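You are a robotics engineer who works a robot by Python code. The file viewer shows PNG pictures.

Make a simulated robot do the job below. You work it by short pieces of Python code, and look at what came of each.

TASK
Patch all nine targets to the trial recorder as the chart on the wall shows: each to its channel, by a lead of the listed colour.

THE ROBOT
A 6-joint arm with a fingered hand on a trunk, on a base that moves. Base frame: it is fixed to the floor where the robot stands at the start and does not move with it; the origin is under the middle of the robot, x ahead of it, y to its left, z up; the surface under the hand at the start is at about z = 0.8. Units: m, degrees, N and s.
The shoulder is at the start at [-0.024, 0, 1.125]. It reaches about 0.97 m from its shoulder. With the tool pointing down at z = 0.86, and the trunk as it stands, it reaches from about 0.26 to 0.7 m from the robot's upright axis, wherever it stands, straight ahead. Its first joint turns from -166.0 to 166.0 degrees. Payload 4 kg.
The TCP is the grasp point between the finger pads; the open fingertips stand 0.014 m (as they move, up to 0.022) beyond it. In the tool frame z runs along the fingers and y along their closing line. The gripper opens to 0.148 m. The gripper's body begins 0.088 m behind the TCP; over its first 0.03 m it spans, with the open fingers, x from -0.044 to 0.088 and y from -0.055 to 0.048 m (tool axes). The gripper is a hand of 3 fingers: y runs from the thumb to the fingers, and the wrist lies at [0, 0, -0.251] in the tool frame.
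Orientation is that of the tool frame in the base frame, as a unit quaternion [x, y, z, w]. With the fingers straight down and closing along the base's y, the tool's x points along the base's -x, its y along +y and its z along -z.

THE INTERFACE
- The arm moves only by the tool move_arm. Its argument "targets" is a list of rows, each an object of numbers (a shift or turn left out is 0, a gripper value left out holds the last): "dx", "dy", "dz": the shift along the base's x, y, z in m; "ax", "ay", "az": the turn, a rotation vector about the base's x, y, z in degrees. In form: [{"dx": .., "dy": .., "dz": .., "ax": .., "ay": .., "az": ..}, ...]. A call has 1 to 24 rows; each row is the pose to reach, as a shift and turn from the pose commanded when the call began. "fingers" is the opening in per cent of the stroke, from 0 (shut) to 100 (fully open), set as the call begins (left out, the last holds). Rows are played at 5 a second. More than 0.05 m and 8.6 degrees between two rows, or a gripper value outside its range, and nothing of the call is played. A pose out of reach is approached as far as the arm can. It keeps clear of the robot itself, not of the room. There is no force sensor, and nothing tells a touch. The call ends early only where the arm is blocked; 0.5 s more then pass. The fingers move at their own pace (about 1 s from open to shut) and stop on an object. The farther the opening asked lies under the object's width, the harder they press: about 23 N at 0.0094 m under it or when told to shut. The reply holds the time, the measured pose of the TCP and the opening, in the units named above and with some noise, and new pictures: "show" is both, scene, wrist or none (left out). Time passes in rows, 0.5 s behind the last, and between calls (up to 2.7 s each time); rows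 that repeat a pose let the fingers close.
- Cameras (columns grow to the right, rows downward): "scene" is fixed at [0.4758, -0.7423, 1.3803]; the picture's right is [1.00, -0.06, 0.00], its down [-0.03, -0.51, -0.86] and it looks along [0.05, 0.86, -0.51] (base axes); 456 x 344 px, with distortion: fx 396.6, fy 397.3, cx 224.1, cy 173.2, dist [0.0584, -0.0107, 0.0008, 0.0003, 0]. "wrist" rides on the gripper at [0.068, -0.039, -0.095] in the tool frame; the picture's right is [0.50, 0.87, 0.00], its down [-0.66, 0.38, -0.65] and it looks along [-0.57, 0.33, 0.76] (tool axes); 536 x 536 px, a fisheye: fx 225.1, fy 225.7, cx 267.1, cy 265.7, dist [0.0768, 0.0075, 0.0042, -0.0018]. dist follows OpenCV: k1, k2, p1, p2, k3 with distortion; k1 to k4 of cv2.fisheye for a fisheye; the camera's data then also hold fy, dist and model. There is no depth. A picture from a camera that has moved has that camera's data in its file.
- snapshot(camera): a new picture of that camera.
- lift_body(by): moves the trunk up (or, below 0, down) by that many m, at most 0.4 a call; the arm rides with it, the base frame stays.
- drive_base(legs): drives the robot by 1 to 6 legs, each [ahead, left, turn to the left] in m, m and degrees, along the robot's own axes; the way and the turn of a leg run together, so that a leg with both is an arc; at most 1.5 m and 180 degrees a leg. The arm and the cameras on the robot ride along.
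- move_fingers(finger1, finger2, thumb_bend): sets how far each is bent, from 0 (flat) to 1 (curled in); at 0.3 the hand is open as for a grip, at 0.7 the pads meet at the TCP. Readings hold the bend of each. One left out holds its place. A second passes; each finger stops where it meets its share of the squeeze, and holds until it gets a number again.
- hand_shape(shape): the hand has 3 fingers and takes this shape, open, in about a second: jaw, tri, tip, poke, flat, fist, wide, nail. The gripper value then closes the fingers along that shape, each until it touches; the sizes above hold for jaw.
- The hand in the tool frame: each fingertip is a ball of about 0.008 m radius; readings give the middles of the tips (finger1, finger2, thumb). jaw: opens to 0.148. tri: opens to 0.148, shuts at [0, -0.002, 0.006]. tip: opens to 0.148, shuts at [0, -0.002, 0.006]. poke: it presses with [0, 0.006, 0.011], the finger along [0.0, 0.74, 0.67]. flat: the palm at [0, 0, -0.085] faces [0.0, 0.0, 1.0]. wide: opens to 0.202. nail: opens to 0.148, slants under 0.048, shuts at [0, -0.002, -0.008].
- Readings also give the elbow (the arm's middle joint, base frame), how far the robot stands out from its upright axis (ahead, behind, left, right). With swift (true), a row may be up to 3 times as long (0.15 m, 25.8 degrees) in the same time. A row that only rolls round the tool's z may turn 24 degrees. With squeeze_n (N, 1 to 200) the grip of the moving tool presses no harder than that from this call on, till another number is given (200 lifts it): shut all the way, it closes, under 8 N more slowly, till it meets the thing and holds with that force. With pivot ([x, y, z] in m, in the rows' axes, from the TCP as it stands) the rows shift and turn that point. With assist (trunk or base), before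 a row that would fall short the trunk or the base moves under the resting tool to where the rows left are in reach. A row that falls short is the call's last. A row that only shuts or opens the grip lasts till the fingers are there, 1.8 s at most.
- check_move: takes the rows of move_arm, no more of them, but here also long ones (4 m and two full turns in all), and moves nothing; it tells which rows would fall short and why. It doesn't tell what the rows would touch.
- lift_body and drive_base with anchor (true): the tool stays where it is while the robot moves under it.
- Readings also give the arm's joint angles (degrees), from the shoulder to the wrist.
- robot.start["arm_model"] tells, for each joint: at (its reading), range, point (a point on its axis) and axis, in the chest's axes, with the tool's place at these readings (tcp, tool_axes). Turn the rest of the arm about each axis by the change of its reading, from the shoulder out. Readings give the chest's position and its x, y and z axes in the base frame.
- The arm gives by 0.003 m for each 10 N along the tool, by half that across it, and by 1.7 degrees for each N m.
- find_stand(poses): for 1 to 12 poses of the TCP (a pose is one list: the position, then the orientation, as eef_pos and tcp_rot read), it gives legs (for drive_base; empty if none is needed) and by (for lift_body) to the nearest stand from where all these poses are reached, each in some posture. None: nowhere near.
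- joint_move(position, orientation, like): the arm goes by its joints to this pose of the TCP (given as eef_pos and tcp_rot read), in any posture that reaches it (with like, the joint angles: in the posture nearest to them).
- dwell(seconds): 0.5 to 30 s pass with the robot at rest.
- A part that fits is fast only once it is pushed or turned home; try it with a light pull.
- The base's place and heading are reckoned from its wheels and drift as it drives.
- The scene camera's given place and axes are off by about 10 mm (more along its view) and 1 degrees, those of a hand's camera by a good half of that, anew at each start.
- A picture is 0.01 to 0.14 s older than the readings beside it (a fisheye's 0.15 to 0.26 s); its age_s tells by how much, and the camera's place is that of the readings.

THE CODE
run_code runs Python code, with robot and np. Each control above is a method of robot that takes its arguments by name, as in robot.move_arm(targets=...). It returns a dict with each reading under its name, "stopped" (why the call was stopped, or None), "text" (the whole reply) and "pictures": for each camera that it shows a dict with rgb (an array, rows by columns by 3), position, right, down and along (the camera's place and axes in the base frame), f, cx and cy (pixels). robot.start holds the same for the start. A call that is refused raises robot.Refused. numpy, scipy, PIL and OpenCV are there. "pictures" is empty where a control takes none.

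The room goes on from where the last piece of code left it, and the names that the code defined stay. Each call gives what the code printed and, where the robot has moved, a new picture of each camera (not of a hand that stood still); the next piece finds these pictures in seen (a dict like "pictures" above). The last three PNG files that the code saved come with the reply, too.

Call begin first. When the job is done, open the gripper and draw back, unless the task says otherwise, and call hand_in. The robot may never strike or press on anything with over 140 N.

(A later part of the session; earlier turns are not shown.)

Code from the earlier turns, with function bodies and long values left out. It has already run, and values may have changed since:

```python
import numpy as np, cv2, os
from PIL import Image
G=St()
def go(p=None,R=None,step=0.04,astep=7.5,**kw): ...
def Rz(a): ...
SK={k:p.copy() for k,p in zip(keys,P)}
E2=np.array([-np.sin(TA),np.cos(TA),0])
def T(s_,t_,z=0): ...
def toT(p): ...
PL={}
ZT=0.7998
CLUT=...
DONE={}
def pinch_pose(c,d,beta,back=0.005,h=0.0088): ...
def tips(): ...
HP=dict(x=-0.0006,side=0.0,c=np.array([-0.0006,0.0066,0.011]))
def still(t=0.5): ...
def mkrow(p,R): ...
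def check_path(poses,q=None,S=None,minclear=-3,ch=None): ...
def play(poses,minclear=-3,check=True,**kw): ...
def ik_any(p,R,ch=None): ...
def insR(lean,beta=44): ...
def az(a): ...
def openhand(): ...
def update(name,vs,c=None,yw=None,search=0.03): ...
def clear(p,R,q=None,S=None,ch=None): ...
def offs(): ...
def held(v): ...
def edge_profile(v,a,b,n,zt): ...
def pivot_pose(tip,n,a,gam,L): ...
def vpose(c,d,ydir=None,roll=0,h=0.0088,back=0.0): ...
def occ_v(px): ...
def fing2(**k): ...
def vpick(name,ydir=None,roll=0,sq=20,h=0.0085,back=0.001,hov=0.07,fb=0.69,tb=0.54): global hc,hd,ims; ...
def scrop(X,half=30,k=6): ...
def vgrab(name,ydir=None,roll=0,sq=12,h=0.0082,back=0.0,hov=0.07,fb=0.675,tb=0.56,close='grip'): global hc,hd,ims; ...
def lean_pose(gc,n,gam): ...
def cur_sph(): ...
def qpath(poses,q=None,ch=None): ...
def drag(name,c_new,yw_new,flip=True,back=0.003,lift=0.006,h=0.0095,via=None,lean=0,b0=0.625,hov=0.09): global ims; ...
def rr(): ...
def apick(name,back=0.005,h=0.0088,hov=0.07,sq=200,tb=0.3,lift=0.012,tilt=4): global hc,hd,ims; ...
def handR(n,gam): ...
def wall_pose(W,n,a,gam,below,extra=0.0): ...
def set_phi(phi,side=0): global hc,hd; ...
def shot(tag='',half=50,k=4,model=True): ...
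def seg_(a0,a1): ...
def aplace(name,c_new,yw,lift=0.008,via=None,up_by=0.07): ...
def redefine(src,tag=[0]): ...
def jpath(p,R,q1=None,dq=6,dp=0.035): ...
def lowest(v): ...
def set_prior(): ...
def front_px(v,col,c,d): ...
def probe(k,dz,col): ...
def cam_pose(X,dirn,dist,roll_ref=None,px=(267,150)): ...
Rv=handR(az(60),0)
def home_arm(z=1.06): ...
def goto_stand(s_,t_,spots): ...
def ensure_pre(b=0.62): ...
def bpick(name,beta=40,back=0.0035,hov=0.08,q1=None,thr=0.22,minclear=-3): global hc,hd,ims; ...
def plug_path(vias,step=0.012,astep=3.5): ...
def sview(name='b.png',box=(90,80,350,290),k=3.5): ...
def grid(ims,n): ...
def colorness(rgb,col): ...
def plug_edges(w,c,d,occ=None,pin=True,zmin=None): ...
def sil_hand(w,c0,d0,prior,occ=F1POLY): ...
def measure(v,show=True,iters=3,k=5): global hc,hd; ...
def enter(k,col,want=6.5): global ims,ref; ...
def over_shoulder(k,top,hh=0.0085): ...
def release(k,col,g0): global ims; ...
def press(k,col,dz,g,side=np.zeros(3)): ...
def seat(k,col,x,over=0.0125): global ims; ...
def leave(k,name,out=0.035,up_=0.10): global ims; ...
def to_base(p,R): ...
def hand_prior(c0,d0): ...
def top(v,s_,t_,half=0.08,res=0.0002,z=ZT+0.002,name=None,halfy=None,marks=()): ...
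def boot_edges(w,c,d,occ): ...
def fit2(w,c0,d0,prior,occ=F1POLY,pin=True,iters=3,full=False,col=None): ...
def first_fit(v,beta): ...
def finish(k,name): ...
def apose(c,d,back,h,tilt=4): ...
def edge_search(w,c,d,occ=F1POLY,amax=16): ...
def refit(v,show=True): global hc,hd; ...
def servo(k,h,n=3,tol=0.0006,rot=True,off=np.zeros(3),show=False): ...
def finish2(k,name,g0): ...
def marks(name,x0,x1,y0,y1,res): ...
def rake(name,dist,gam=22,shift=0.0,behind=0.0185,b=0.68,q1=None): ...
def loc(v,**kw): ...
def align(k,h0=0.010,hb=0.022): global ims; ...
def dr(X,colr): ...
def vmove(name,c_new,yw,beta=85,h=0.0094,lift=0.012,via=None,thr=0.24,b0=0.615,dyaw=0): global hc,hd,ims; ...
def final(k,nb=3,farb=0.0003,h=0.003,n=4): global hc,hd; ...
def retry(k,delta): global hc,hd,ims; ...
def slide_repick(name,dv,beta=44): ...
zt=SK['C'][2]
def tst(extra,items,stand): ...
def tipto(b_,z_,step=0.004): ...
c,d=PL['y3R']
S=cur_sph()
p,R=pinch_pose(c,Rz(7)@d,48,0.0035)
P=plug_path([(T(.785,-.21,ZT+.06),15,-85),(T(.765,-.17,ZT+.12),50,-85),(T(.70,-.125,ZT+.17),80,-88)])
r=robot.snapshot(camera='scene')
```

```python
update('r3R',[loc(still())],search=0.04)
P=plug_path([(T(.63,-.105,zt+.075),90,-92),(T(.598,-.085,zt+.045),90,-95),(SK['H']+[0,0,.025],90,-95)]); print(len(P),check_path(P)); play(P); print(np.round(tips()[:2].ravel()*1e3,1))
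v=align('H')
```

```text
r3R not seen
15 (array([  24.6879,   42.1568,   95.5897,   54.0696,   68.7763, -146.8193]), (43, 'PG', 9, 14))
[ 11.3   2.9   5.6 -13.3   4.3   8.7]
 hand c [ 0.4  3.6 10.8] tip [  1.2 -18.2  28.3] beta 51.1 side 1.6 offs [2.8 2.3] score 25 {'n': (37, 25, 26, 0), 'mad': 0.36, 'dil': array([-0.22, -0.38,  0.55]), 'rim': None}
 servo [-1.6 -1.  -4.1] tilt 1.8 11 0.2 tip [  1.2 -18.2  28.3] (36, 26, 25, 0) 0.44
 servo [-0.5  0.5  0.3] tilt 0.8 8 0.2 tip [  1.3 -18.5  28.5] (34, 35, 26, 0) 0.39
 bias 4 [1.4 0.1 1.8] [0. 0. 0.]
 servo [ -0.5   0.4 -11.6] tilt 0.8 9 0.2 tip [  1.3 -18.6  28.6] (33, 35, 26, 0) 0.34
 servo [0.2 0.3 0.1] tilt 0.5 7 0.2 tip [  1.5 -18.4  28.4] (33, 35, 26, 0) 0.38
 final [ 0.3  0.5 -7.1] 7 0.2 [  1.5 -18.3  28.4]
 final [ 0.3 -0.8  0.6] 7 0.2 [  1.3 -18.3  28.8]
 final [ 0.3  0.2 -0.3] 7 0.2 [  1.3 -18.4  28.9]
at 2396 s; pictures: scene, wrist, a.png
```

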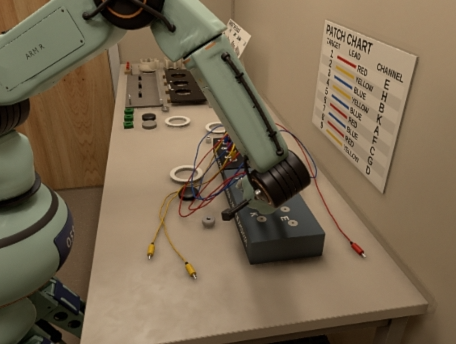

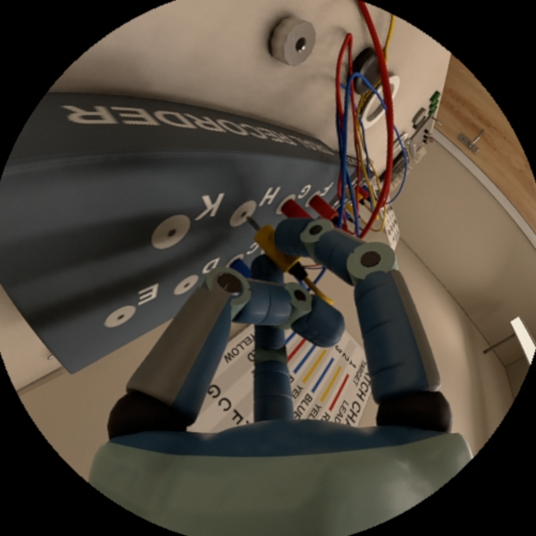

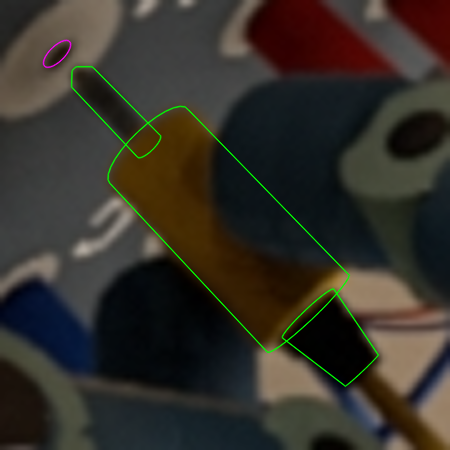

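```python
print(finish('H','y3R'))
```

```text
tip [0.8 0.1 1.7] lag 0.0 across 0.0 depth -1.7 6 0.3
  tip [0.1 0.2 0. ] lag 0.0 across 0.0 depth -0.1 6 0.3
  tip [-0.1  0.1 -1.5] lag 0.0 across 0.1 depth 1.5 6 0.8
  tip [-0.2 -0.1 -2.8] lag 0.4 across -0.0 depth 2.4 5 0.1
  tip [-0.  -0.3 -4.1] lag 1.0 across 0.2 depth 3.0 5 0.1
  tip [-0.2 -0.7 -5.3] lag 1.5 across 0.4 depth 3.8 5 0.1
  tip [-0.2 -0.6 -7.3] lag 1.8 across 0.5 depth 5.5 5 0.1
  tip [-0.2 -0.4 -8.4] lag 1.7 across 0.4 depth 6.7 6 0.6
 held gap 7.0 [-0.7 -0.9] 0.21
 free gap 7.2 [ 0.9 -1.5] 0.09
  shoulder err [-0.6  3.8 20.8] 5
  shoulder err [-0.6 -0.1  0.6] 7
  closed, tips [-0.1  0.8  8.9] [ 9.4  3.5  6.9 -8.6  2.8  6.9]
  gap 6.1 [1. 0.] 0.06 tips [ 0.6 -0.2  8.4] sep 17 8
  gap 5.6 [1. 1.] 0.06 tips [0.1 0.4 8.8] sep 17 7
  gap 4.4 [2. 1.] 0.06 tips [-0.6 -0.3  6.2] sep 15 7
  gap 4.1 [3. 1.] 0.06 tips [-0.6  0.6  5.1] sep 18 8
  gap 2.2 [ 1. -0.] 0.04 tips [-0.2  0.4  5.1] sep 18 6
  gap 0.7 [ 1. -0.] 0.03 tips [-0.5  0.4  4.6] sep 18 7
  gap 0.8 [ 1. -0.] 0.04 tips [0.1 1.6 4.2] sep 19 7
  gap 0.7 [ 1. -0.] 0.04 tips [0.2 0.9 4. ] sep 18 7
 free gap 0.5 [ 0.4 -0.6] 0.09
True
at 2427 s; pictures: scene, wrist, c.png
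```

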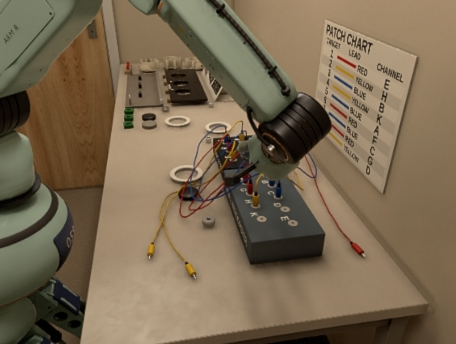

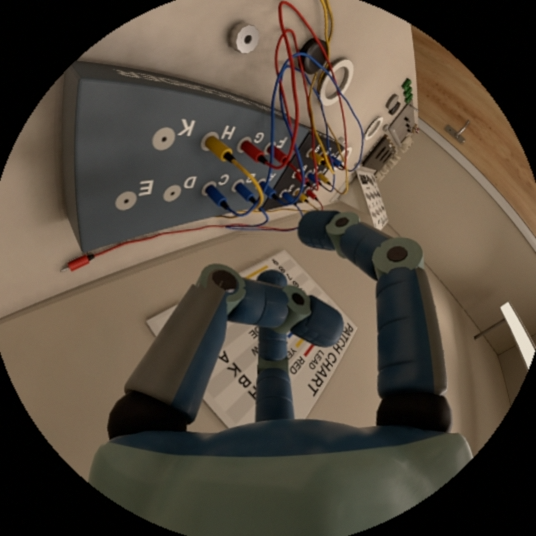

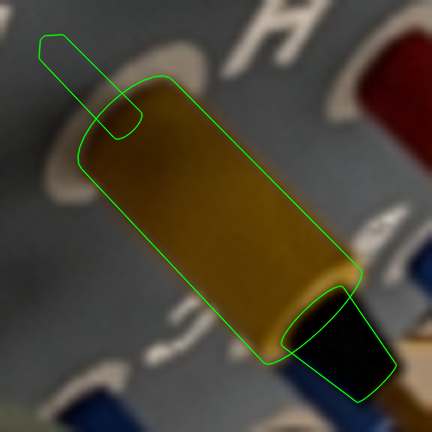

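```python
play(jpath(T(0.46,-0.05,1.04),Rv)); v=loc(still(),verbose=True)
update('y1R',[v],search=0.03); update('y2R',[v],search=0.03)
top(v,0.48,0.05,0.30,0.0006,z=ZT+0.004,name='t.png',halfy=0.22)
c,d=PL['y1R']; p,R=pinch_pose(c,d,44,0.0035)
P=jpath(p+[0,0,0.08],R); print(len(P)); print(robot.check_move(targets=[mkrow(*q) for q in P[::2]]+[mkrow(p+[0,0,0.08],R),mkrow(p,R)])['text'])
```

```text
y1R [ 0.3671 -0.0665] st [ 0.3565 -0.1102] -91.8 0.1
y2R [ 0.4524 -0.1315] st [ 0.4333 -0.185 ] -67.1 0.12
10
every row is in reach
fingertips at the last pose, as now bent (base frame): [[0.353, -0.063, 0.807], [0.396, -0.064, 0.807], [0.375, -0.02, 0.827]]
at 2430 s; pictures: scene, wrist, t.png
```

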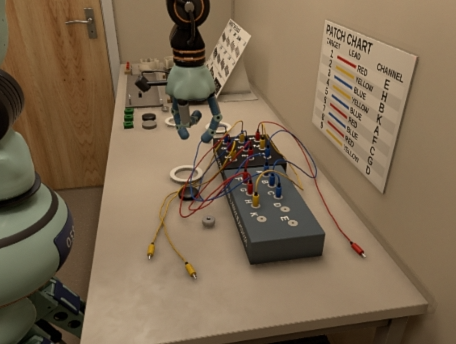

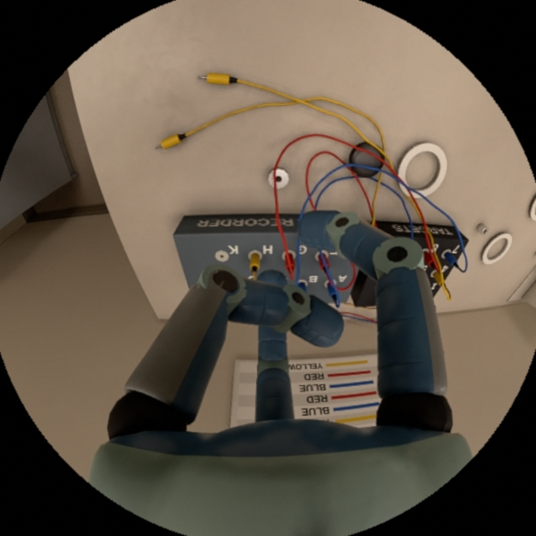

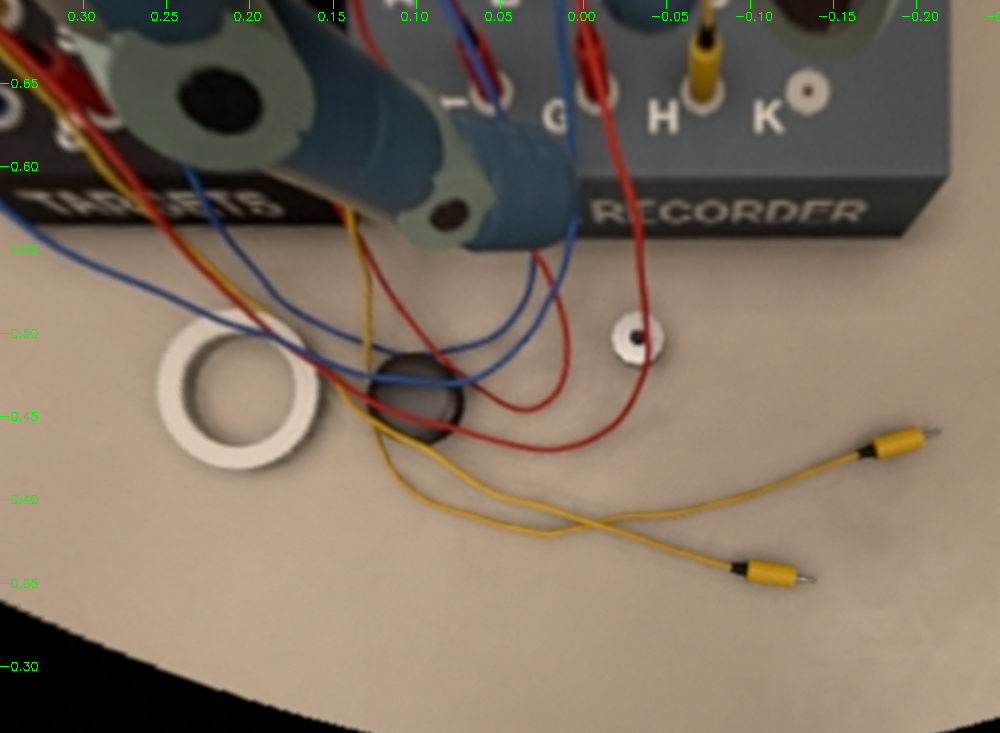

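```python
v=bpick('y1R',44); print(offs(),HP)
```

```text
approach 2 [-0.3  0.5 -0.2] [0.17 0.25]
 down 3.7:0.01 2.3:0.03 1.2:0.00 0.3:0.02 -0.3:0.79
 before closing x -0.2 [ 16.2   9.1   6.5 -17.8   9.7   6. ]
 closed c [ 0.5  6.2 11.3] tip [  1.1 -13.3  31.4] beta 44.1 side 1.3 [ 12.9   7.5   7.2 -13.2   6.8   7.1] offs (np.float64(2.2), np.float64(3.6)) 0.15
 hand c [ 0.6  2.  10.1] tip [  0.8 -18.5  29.2] beta 47.0 side 0.3 offs [2.4 3.6] score 36 {'n': (60, 32, 23, 0), 'mad': 0.31, 'dil': array([0.38, 0.05, 0.69]), 'rim': None}
 tips [ 11.7   2.8   6.2 -12.9   3.1   5.5]
(np.float64(2.4), np.float64(3.6)) {'x': 0.0005, 'side': 0.26689303618036925, 'c': array([0.0006, 0.002 , 0.0101]), 'ss': 0.4, 'col': 'y', 'm': array([-0.0006,  0.0029,  0.0058]), 'beta': None}
at 2449 s; pictures: scene, wrist, a.png
```

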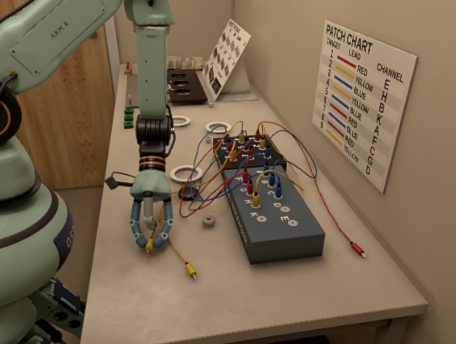

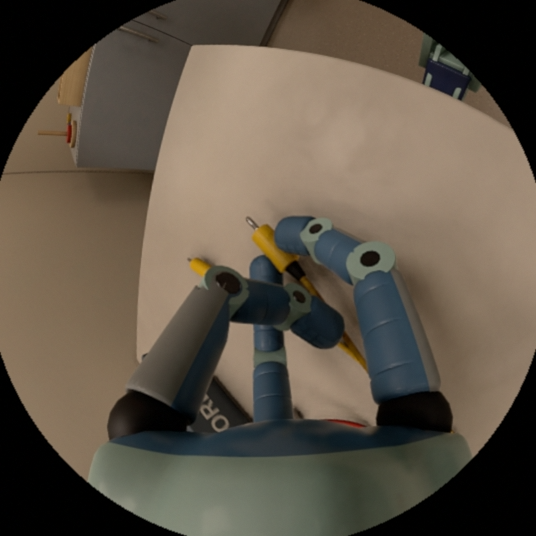

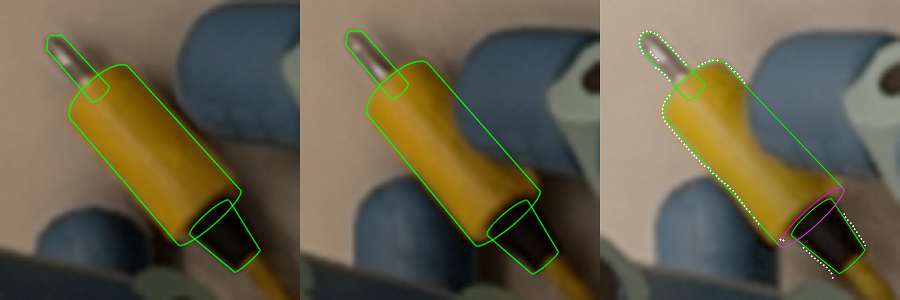

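```python
P=plug_path([(T(.36,-.13,ZT+.06),15,-97),(T(.375,-.13,ZT+.14),45,-95),(T(.44,-.135,ZT+.21),70,-95)]); print(len(P),check_path(P)); play(P); v=still(); print(np.round(tips()[:2].ravel()*1e3,1))
r=robot.snapshot(camera='scene'); Image.fromarray(r['pictures']['scene']['rgb'][90:300,130:420]).resize((1160,840),Image.BICUBIC).save('s.png')
```

```text
24 (array([  32.2803,    7.2549,  120.8078,   31.6823,   62.8281, -136.6292]), (34, 'table', 17, 0))
[ 11.7   2.8   6.2 -12.9   3.1   5.5]
at 2454 s; pictures: scene, wrist, s.png
```

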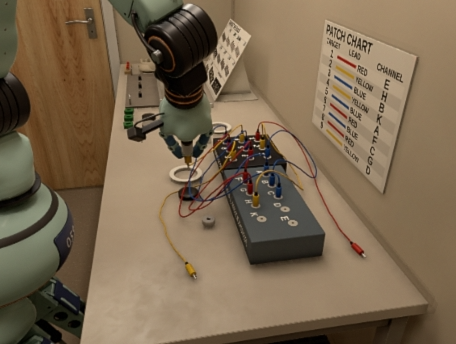

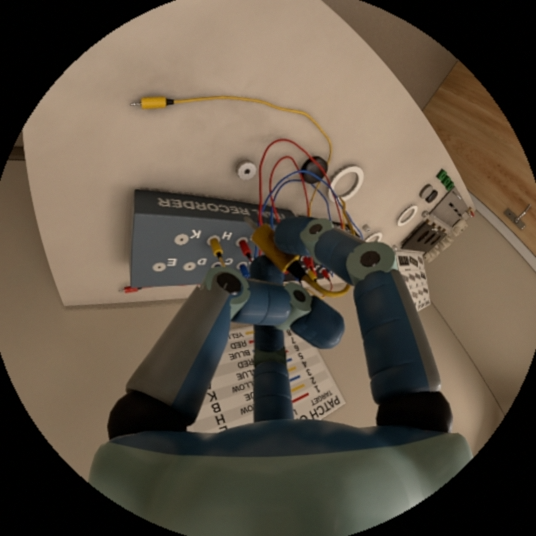

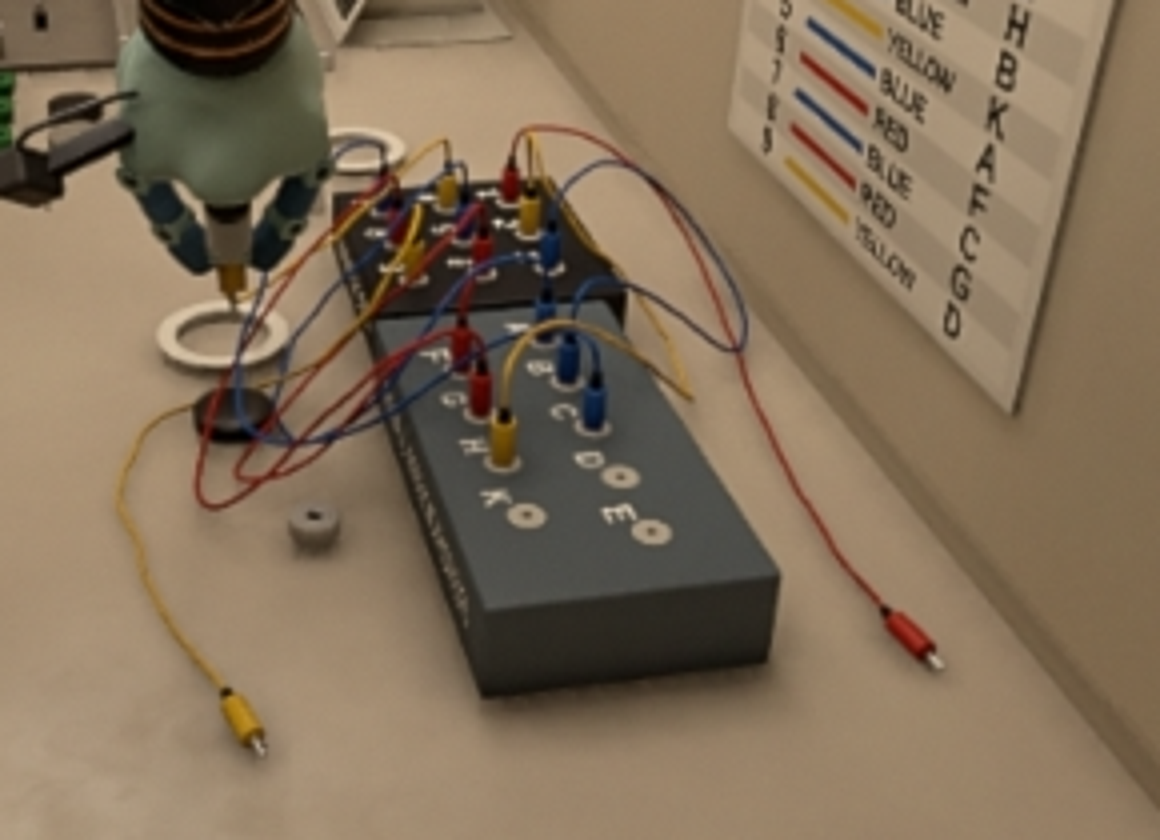

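```python
P=plug_path([(T(.53,-.15,ZT+.19),90,-95),(T(.592,-.14,zt+.05),90,-95),(SK['K']+[0,0,.025],90,-95)]); print(len(P),check_path(P)); play(P); print(np.round(tips()[:2].ravel()*1e3,1))
v=align('K')
```

```text
20 (array([  28.6235,   43.9836,   89.8985,   48.6806,   71.969 , -143.7815]), (42, 'PH', 9, 19))
[ 11.7   2.8   6.2 -12.9   3.1   5.5]
 hand c [ 0.6  2.2 10.4] tip [  0.9 -19.5  28.1] beta 50.8 side 0.6 offs [3.  3.5] score 29 {'n': (38, 33, 25, 0), 'mad': 0.47, 'dil': array([-0.27, -0.14,  0.58]), 'rim': None}
 servo [-1.6  0.3 -3.4] tilt 3.7 8 0.1 tip [  0.9 -19.6  28.3] (32, 33, 25, 0) 0.42
 servo [-0.1  0.1 -0.6] tilt 0.4 7 0.2 tip [  0.9 -19.5  28.1] (35, 33, 25, 0) 0.29
 bias 4 [1.1 0.8 1.1] [0. 0. 0.]
 servo [ -0.1   0.  -12.6] tilt 0.2 8 0.2 tip [  0.9 -19.5  28.1] (37, 34, 24, 0) 0.38
 servo [-0.  -0.1  0.4] tilt 0.8 6 0.3 tip [  0.8 -19.5  28.5] (30, 33, 24, 0) 0.43
 final [ 0.1  0.1 -6.6] 6 0.3 [  0.8 -19.5  28.5]
 final [ 0.1  0.  -0.1] 4 0.3 [  0.9 -19.5  28.4]
 final [ 0.2  0.1 -0.1] 4 0.1 [  0.9 -19.5  28.3]
at 2468 s; pictures: scene, wrist, a.png
```

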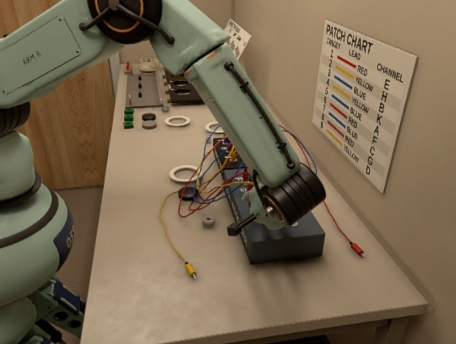

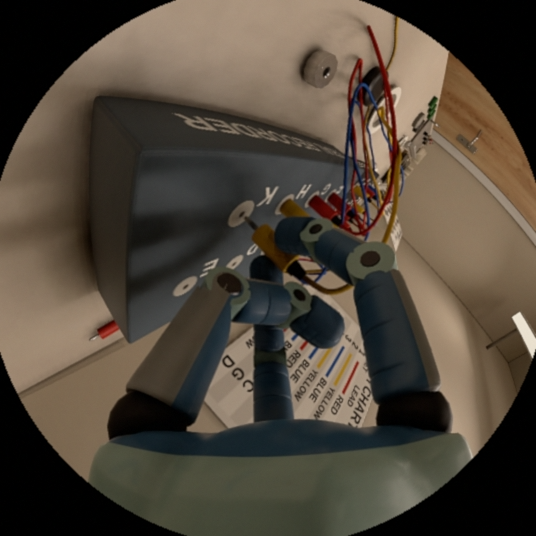

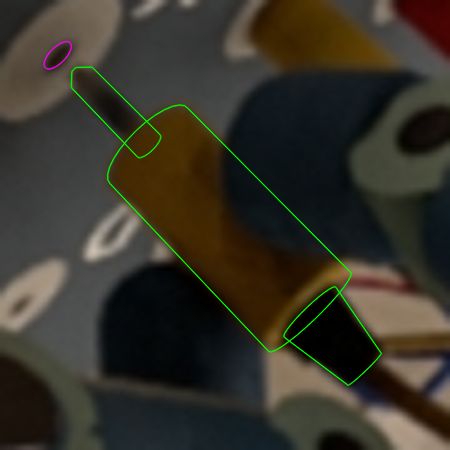

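```python
print(finish('K','y1R'))
```

```text
tip [0.2 0.8 1.2] lag 0.1 across 0.1 depth -1.3 2 0.0
  tip [-0.2  0.1  0.5] lag 0.1 across 0.1 depth -0.6 2 0.0
  tip [ 0.1  0.6 -1.8] lag -0.0 across -0.1 depth 1.8 2 0.0
  tip [ 0.1  0.6 -2.5] lag 0.2 across -0.1 depth 2.3 2 0.0
  tip [-0.3  0.2 -3.9] lag 0.8 across -0.0 depth 3.1 2 0.0
  tip [-0.4 -0.2 -5. ] lag 1.4 across 0.1 depth 3.6 2 0.0
  tip [-0.1  0.7 -5.9] lag 1.6 across -0.0 depth 4.3 2 0.1
  tip [-0.2  0.5 -8.1] lag 1.5 across 0.1 depth 6.5 2 0.1
 held gap 6.8 [-0.9 -3.3] 0.16
 free gap 6.8 [-0.6 -4.4] 0.09
  shoulder err [-0.3  1.9 19.7] 2
  shoulder err [-0.5  1.3  0.4] 4
  shoulder err [-0.  -0.4 -0.4] 4
  closed, tips [-0.   0.1  9.8] [ 7.9  2.4  6.4 -7.7  2.9  5.9]
  gap 5.5 [1. 1.] 0.05 tips [-0.9 -0.4 10.2] sep 17 5
  gap 5.1 [1. 0.] 0.05 tips [-0.3  0.8  8.5] sep 18 4
  gap 4.4 [-1.  2.] 0.07 tips [1.3 0.8 7.1] sep 16 4
  gap 3.8 [2. 0.] 0.05 tips [-0.8  1.4  5.4] sep 19 4
  gap 2.4 [-3.  1.] 0.07 tips [0.1 1.5 5.8] sep 18 3
  gap 0.5 [-1.  0.] 0.06 tips [0.6 1.1 3.9] sep 16 3
  gap 0.5 [-1.  1.] 0.06 tips [0.7 1.5 3.8] sep 17 3
  gap 0.5 [-0.  0.] 0.05 tips [0.3 2.2 3.1] sep 17 3
 free gap 0.5 [0.7 1.2] 0.09
True
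at 2499 s; pictures: scene, wrist, c.png
```

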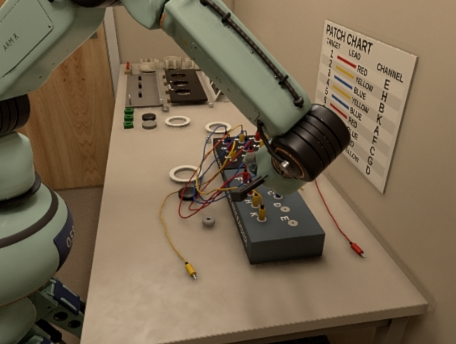

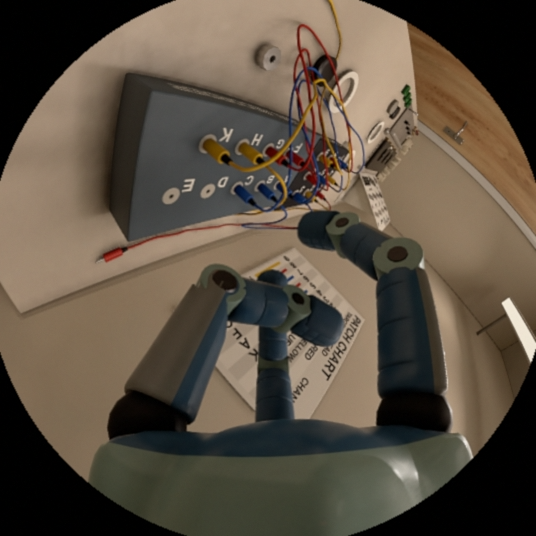

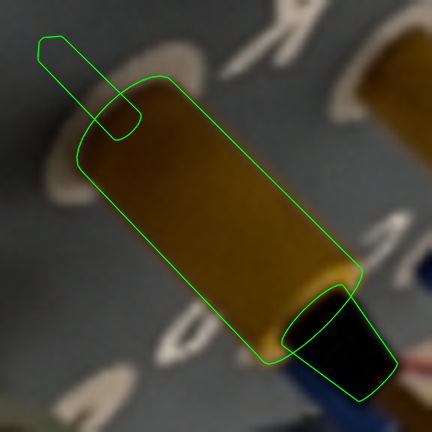

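```python
play(jpath(T(0.46,-0.10,1.04),Rv)); v=still(); update('y2R',[v],search=0.03)
top(v,0.48,0.05,0.30,0.0006,z=ZT+0.004,name='t.png',halfy=0.22,marks=[(c_,r_) for c_,r_,h_ in CLUT])
v=bpick('y2R',44); print(offs(),HP)
```

```text
y2R [ 0.4516 -0.1332] st [ 0.4323 -0.1866] -66.9 0.11
Traceback (most recent call last):
  File "code208", line 2, in <module>
    top(v,0.48,0.05,0.30,0.0006,z=ZT+0.004,name='t.png',halfy=0.22,marks=[(c_,r_) for c_,r_,h_ in CLUT])
    ~~~^^^^^^^^^^^^^^^^^^^^^^^^^^^^^^^^^^^^^^^^^^^^^^^^^^^^^^^^^^^^^^^^^^^^^^^^^^^^^^^^^^^^^^^^^^^^^^^^^
  File "code121", line 12, in top
    q=toT(X_); cv2.circle(im,(int(n/2-(q[1]-t_)/res),int(m/2-(q[0]-s_)/res)),int(r_/res),(255,0,255),1)
  File "code12", line 5, in toT
    def toT(p): p=np.array(p); return np.array([p@E1,p@E2,p[...,2]]).T
                                                ~^~~
ValueError: matmul: Input operand 1 has a mismatch in its core dimension 0, with gufunc signature (n?,k),(k,m?)->(n?,m?) (size 3 is different from 2)
at 2502 s; pictures: scene, wrist
```

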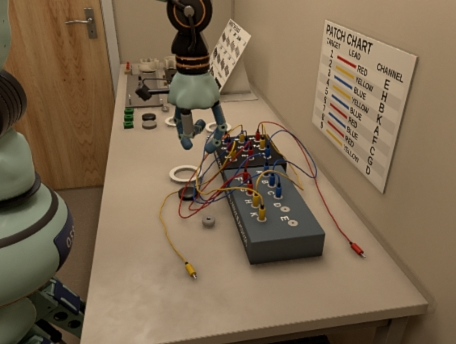

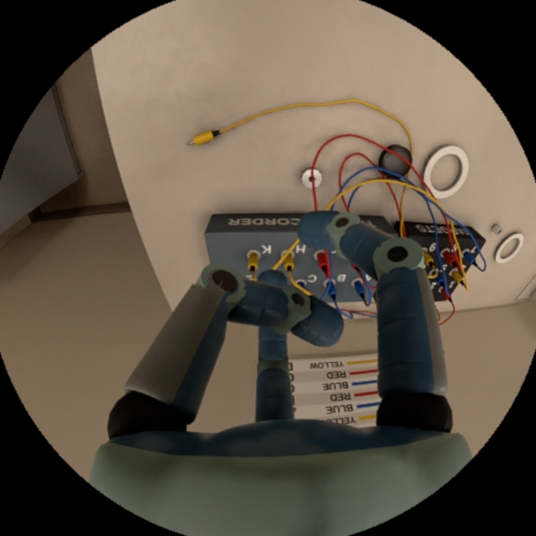

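```python
CM=[(np.r_[c_[:2],ZT],r_) for c_,r_,h_ in CLUT]
top(v,0.48,0.05,0.30,0.0006,z=ZT+0.008,name='t.png',halfy=0.22,marks=CM)
c,d=PL['y2R']; G.cur='y2R'; p,R=pinch_pose(c,d,44,0.0035); q,e=ik_any(p,R); print(np.round(q),e,clear(p,R,q,cur_sph()))
v=bpick('y2R',44); print(offs(),HP)
```

```text
[  -6.   42.  139. -108.   49.   11.] 4.033148015619813e-08 {'table': (6, 17), 'c0': (67, 32), 'rec': (82, 14), 'PK': (117, 14)}
 approach 2 [ 0.1  0.3 -0.7] [0.15 0.25]
 down 3.5:0.02 2.1:0.03 1.3:0.00 0.5:0.01 -0.5:0.35 -1.5:2.17
 before closing x 0.2 [ 15.3  10.3   4.7 -15.5   9.9   6. ]
 closed c [ 1.   5.4 10.6] tip [  1.4 -14.   30.8] beta 43.8 side 0.7 [ 12.4   7.4   6.8 -12.2   6.3   7.8] offs (np.float64(1.2), np.float64(3.4)) 0.15
 hand c [ 0.6  2.6 10.9] tip [  0.3 -17.6  30.3] beta 46.3 side -0.5 offs [3.  4.6] score 31 {'n': (63, 30, 17, 0), 'mad': 0.13, 'dil': array([0.39, 0.05, 0.49]), 'rim': None}
 tips [ 12.1   3.1   4.9 -13.3   4.7   6.1]
(np.float64(3.0), np.float64(4.6)) {'x': 0.0005, 'side': -0.5154005925811332, 'c': array([0.0006, 0.0026, 0.0109]), 'ss': 0.4, 'col': 'y', 'm': array([-0.0006,  0.0039,  0.0055]), 'beta': None}
at 2524 s; pictures: scene, wrist, t.png, a.png
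```

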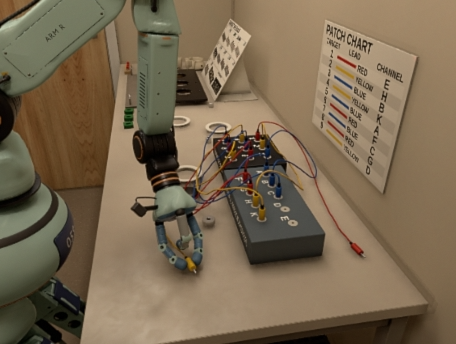

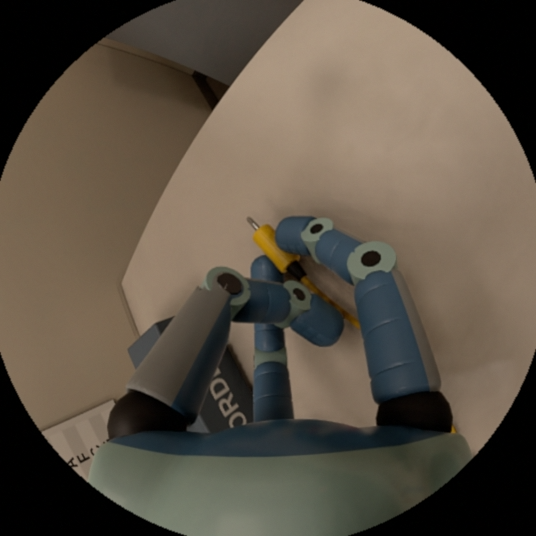

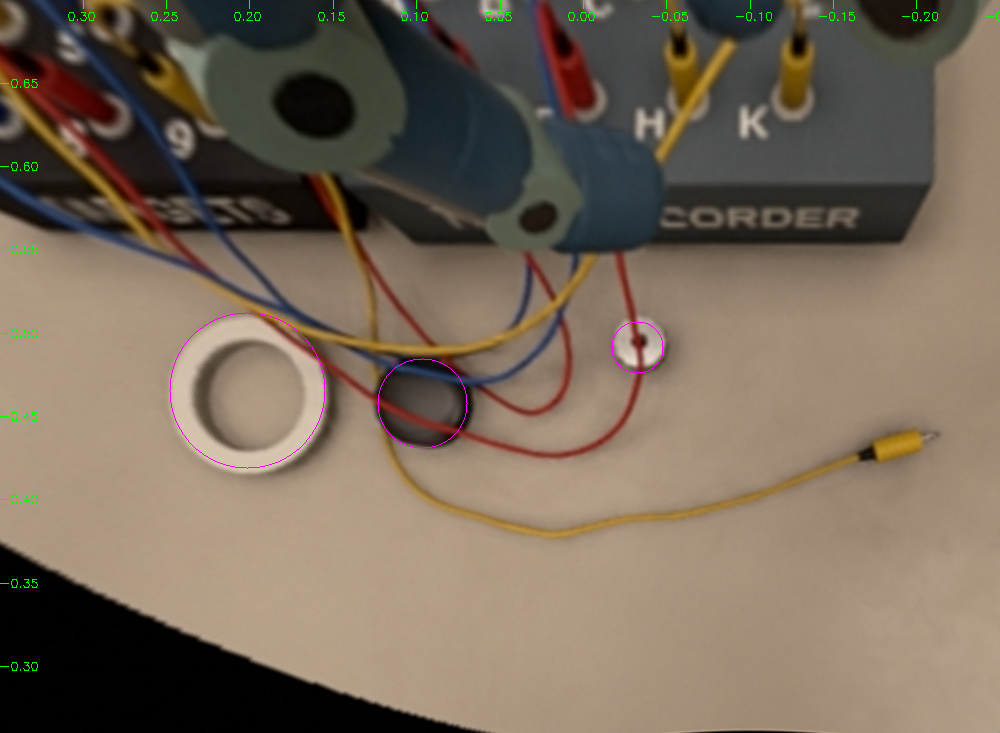

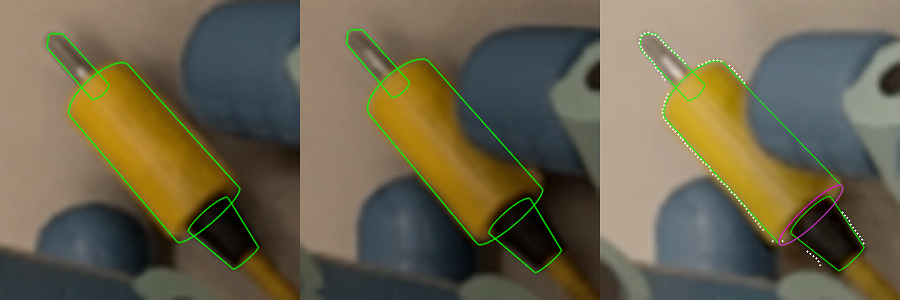

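```python
P=plug_path([(T(.43,-.20,ZT+.06),15,-78),(T(.41,-.16,ZT+.15),45,-85),(T(.40,-.09,ZT+.24),55,-90),(T(.40,-.06,ZT+.30),55,-90)]); print(len(P),check_path(P)); play(P); v=still(); print(np.round(tips()[:2].ravel()*1e3,1))
r=robot.snapshot(camera='scene'); Image.fromarray(r['pictures']['scene']['rgb'][60:300,130:420]).resize((1160,960),Image.BICUBIC).save('s.png')
```

```text
31 (array([  11.3111,  -13.8411,  123.7658,   13.6656,   65.9289, -106.7894]), (33, 'table', 17, 0))
[ 12.2   4.4   5.6 -12.    3.4   5.6]
at 2532 s; pictures: scene, wrist, s.png
```

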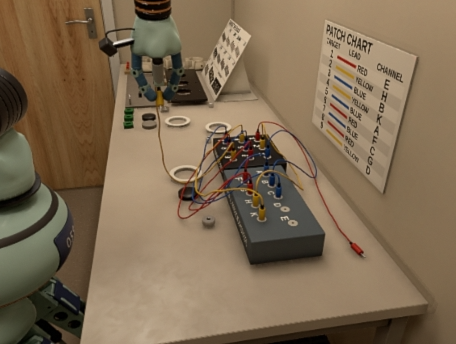

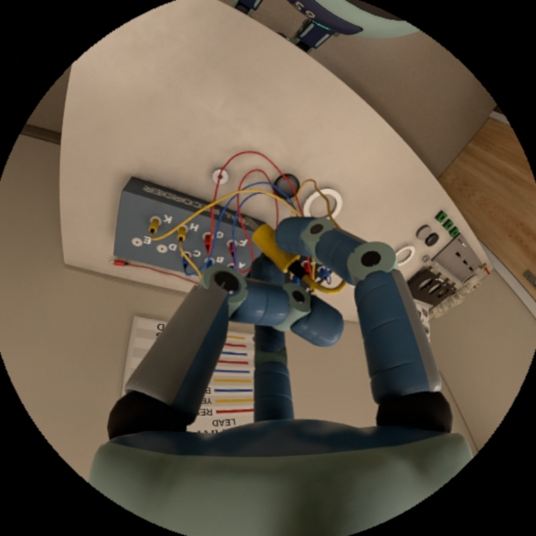

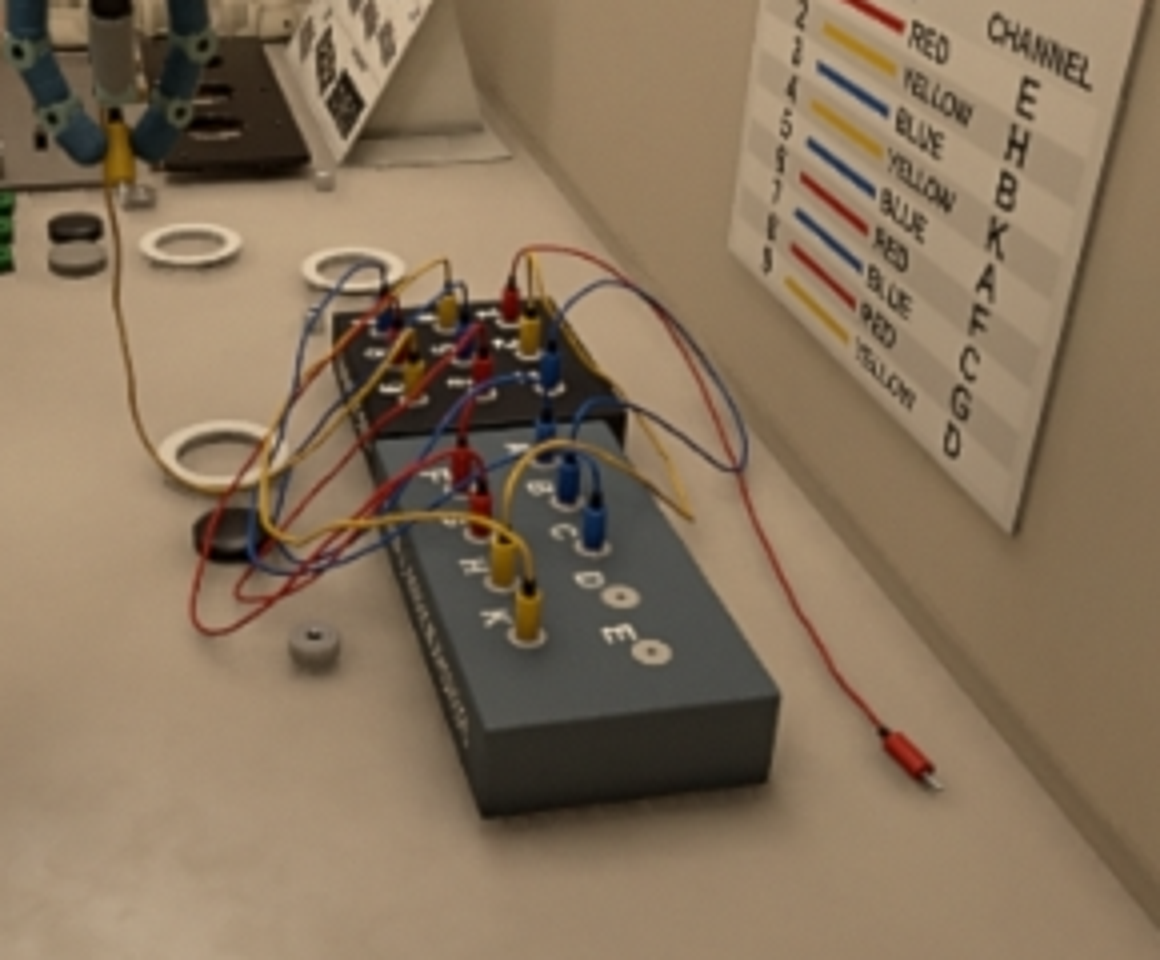

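```python
P=plug_path([(T(.50,-.09,ZT+.27),65,-88),(T(.60,-.11,ZT+.22),85,-80),(T(.665,-.125,ZT+.16),90,-72),(T(.668,-.11,zt+.05),90,-70),(SK['D']+[0,0,.025],90,-70)]); print(len(P),check_path(P)); play(P); print(np.round(tips()[:2].ravel()*1e3,1))
v=align('D')
```

```text
36 (array([  19.9303,   60.7907,   51.6536,   35.7285,   94.4915, -138.5343]), (40, 'PC', 19, 35))
[ 12.2   4.4   5.6 -12.    3.4   5.6]
 hand c [ 0.5  2.4 11.5] tip [  0.3 -19.5  29. ] beta 51.3 side -0.5 offs [3.6 4.9] score 31 {'n': (36, 33, 18, 0), 'mad': 0.21, 'dil': array([-0.35, -0.22,  0.53]), 'rim': None}
 servo [-2.1  0.8 -3.7] tilt 4.9 4 0.1 tip [  0.2 -19.4  28.9] (37, 33, 20, 0) 0.45
 servo [ 0.2  0.9 -0.5] tilt 0.5 4 0.1 tip [  0.5 -19.4  28.3] (42, 32, 24, 0) 0.34
 bias 0 None None
 servo [  0.2   0.9 -12.5] tilt 0.0 4 0.1 tip [  0.5 -19.4  28.2] (39, 32, 25, 0) 0.2
 servo [-1.   0.4 -0. ] tilt 1.8 3 0.0 tip [  0.7 -19.6  27.8] (53, 35, 26, 0) 0.28
 final [-1.   0.6 -7.1] 3 0.0 [  0.6 -19.6  27.9]
 final [0.7 0.7 0.2] 3 0.1 [  0.6 -19.5  28.1]
 final [-0.2 -0.2  0.1] 3 0.1 [  0.6 -19.4  28. ]
at 2548 s; pictures: scene, wrist, a.png
```

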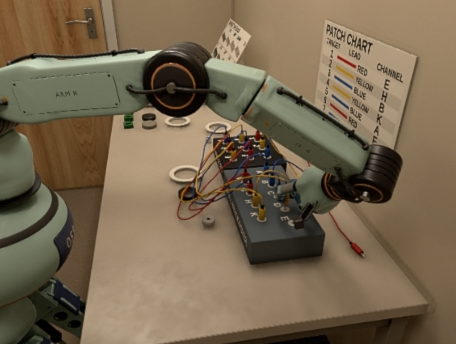

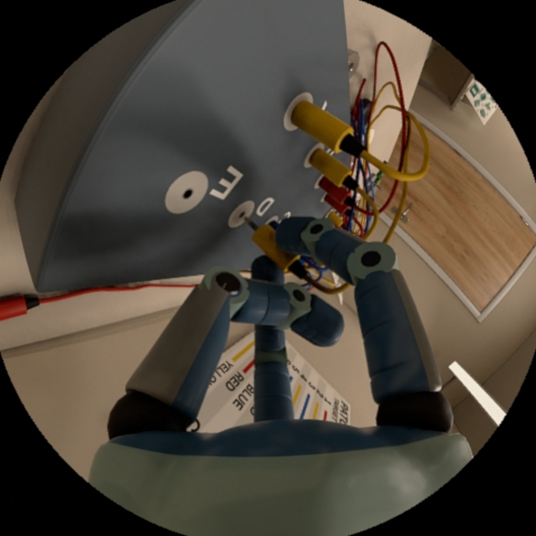

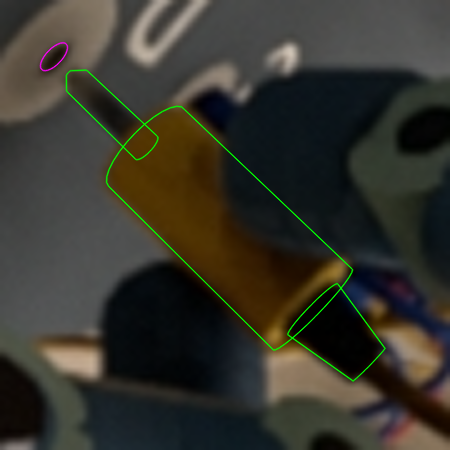

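```python
print(finish('D','y2R'))
```

```text
tip [0.3 0.7 1.8] lag 0.0 across 0.0 depth -1.8 3 0.0
  tip [0.3 0.6 0.5] lag 0.3 across 0.1 depth -0.7 3 0.0
  tip [ 0.1  0.3 -1.5] lag 0.2 across -0.0 depth 1.2 3 0.0
  tip [ 0.2  0.3 -2.2] lag 0.3 across -0.1 depth 1.8 3 0.1
  tip [ 0.2  0.8 -3.4] lag 0.7 across -0.1 depth 2.7 3 0.1
  tip [ 0.1  0.4 -4.2] lag 1.2 across 0.0 depth 3.0 3 0.1
  tip [ 0.3 -0.3 -6.1] lag 1.6 across 0.3 depth 4.5 3 0.1
  tip [ 0.5 -0.4 -7.3] lag 1.5 across 0.3 depth 5.8 3 0.2
  tip [ 0.6 -0.3 -8.3] lag 2.4 across 0.4 depth 5.8 3 0.2
 held gap 7.5 [-0.7 -1.9] 0.11
 free gap 7.5 [-0.4 -1.2] 0.09
  shoulder err [-2.1  1.1 21.8] 3
  shoulder err [ 0.1 -0.3  0.5] 3
  closed, tips [-0.1 -0.7  9.5] [ 9.5  3.   5.8 -8.1  3.9  5.9]
  gap 6.1 [-1.  2.] 0.09 tips [ 0.1 -0.8  9.6] sep 18 3
  gap 5.9 [1. 2.] 0.07 tips [0.9 0.7 7.2] sep 16 3
  gap 5.1 [2. 3.] 0.06 tips [-1.   2.2  6.6] sep 17 1
  gap 4.2 [-1.  3.] 0.07 tips [0.7 0.8 4.8] sep 18 2
  gap 2.7 [1. 1.] 0.05 tips [-1.3  0.7  5.3] sep 18 2
  gap 0.8 [-6.  0.] 0.1 tips [1.8 1.2 5.2] sep 17 3
  gap 0.8 [-4.  1.] 0.07 tips [1.3 1.2 4.9] sep 17 2
  gap 0.7 [1. 0.] 0.04 tips [-1.6 -0.3  3. ] sep 19 2
 free gap 0.5 [-1.1  0.1] 0.1
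Traceback (most recent call last):
  File "code212", line 1, in <module>
    print(finish('D','y2R'))
          ~~~~~~^^^^^^^^^^^
  File "code3", line 37, in go
    return play(rows_to([(p,R)],step,astep),**kw)
  File "code40", line 35, in play
    if check: check_path(poses,minclear=minclear)
              ~~~~~~~~~~^^^^^^^^^^^^^^^^^^^^^^^^^
  File "code40", line 28, in check_path
    if (np.minimum(q1-AR[:,0],AR[:,1]-q1)<1.5).any(): raise PlanError('joint limit row %d %s'%(i,np.round(q1)))
                                                      ^^^^^^^^^^^^^^^^^^^^^^^^^^^^^^^^^^^^^^^^^^^^^^^^^^^^^^^^^
PlanError: joint limit row 3 [  24.   70.   25.   40.  115. -130.]
at 2579 s; pictures: scene, wrist, a.png
```

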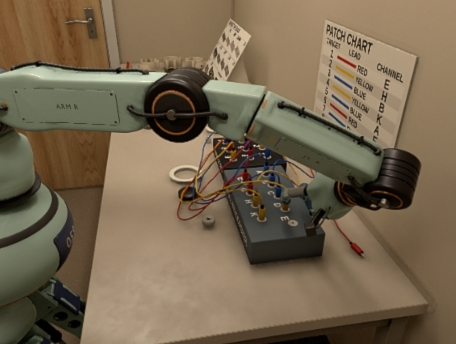

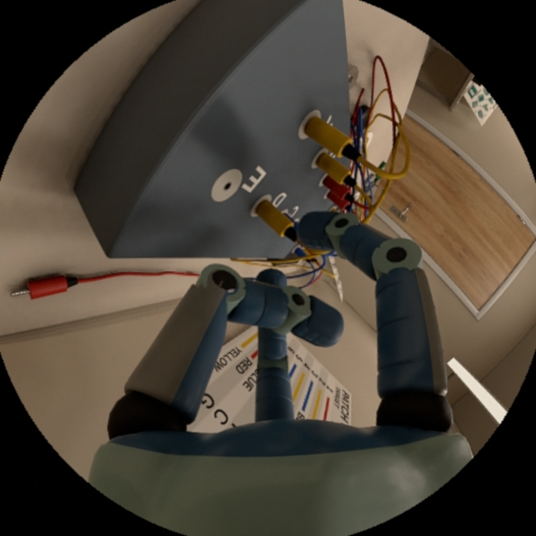

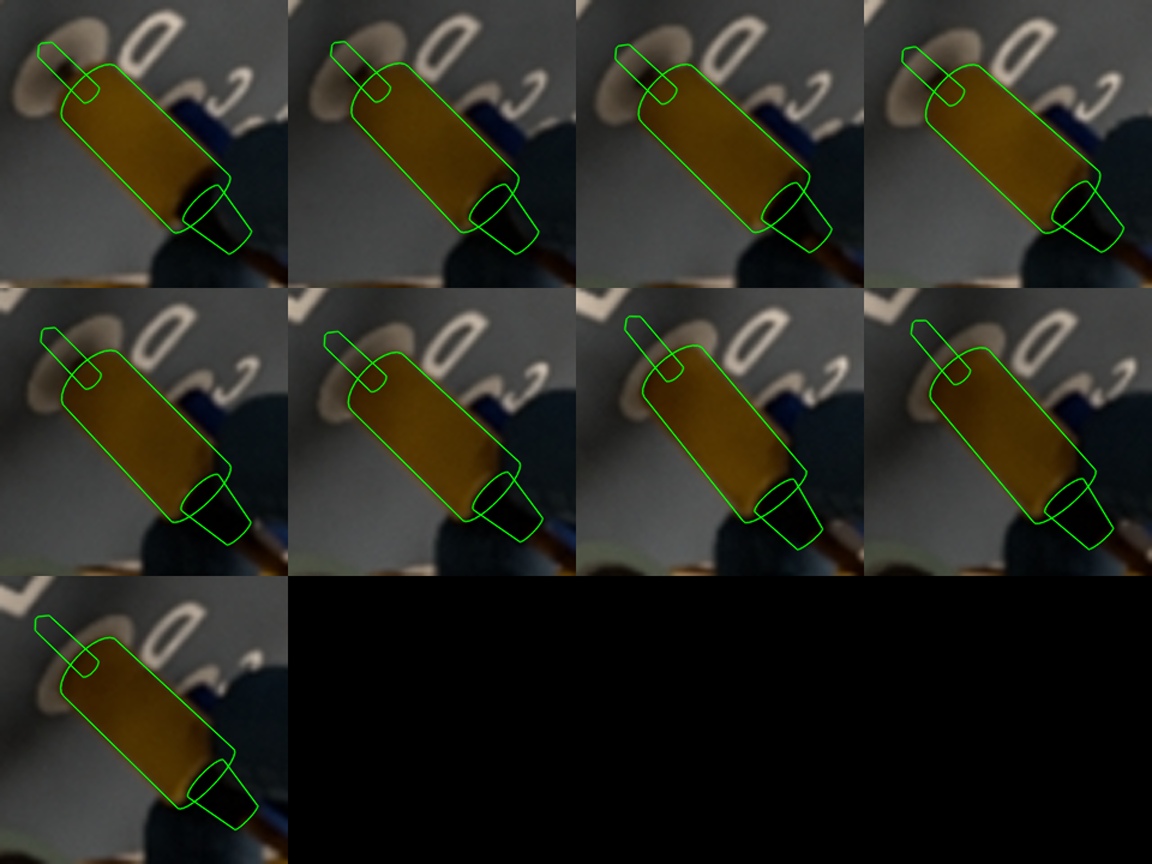

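```python
print(DONE)
go(G.p+[0,0,0.03]-E2*0.01,step=0.015); 
R1=insR(az(-85),35); go(G.p+[0,0,0.06]-E2*0.01,R1,step=0.02,astep=4)
play(jpath(T(0.72,-0.13,1.0),Rv)); v=loc(still(),verbose=True); update('r3R',[v],search=0.04)
top(v,0.77,-0.05,0.25,0.0005,z=ZT+0.003,name='t.png',halfy=0.12)
```

```text
{'F': 'r2', '6': 'r2', 'A': 'b2', 'B': 'b3', '3': 'b3', '9': 'y2', '5': 'b2', '2': 'y3', '1': 'r3', '8': 'r1', 'G': 'r1', '4': 'y1', '7': 'b1', 'C': 'b1', 'H': 'y3', 'K': 'y1', 'D': 'y2'}
loc Eeca [-0.   0.1  1.2] [ 0.03  0.   -0.17] 0.24
r3R [ 0.8125 -0.0902] st [ 0.7958 -0.1873] -73.9 0.1
at 2584 s; pictures: scene, wrist, t.png
```

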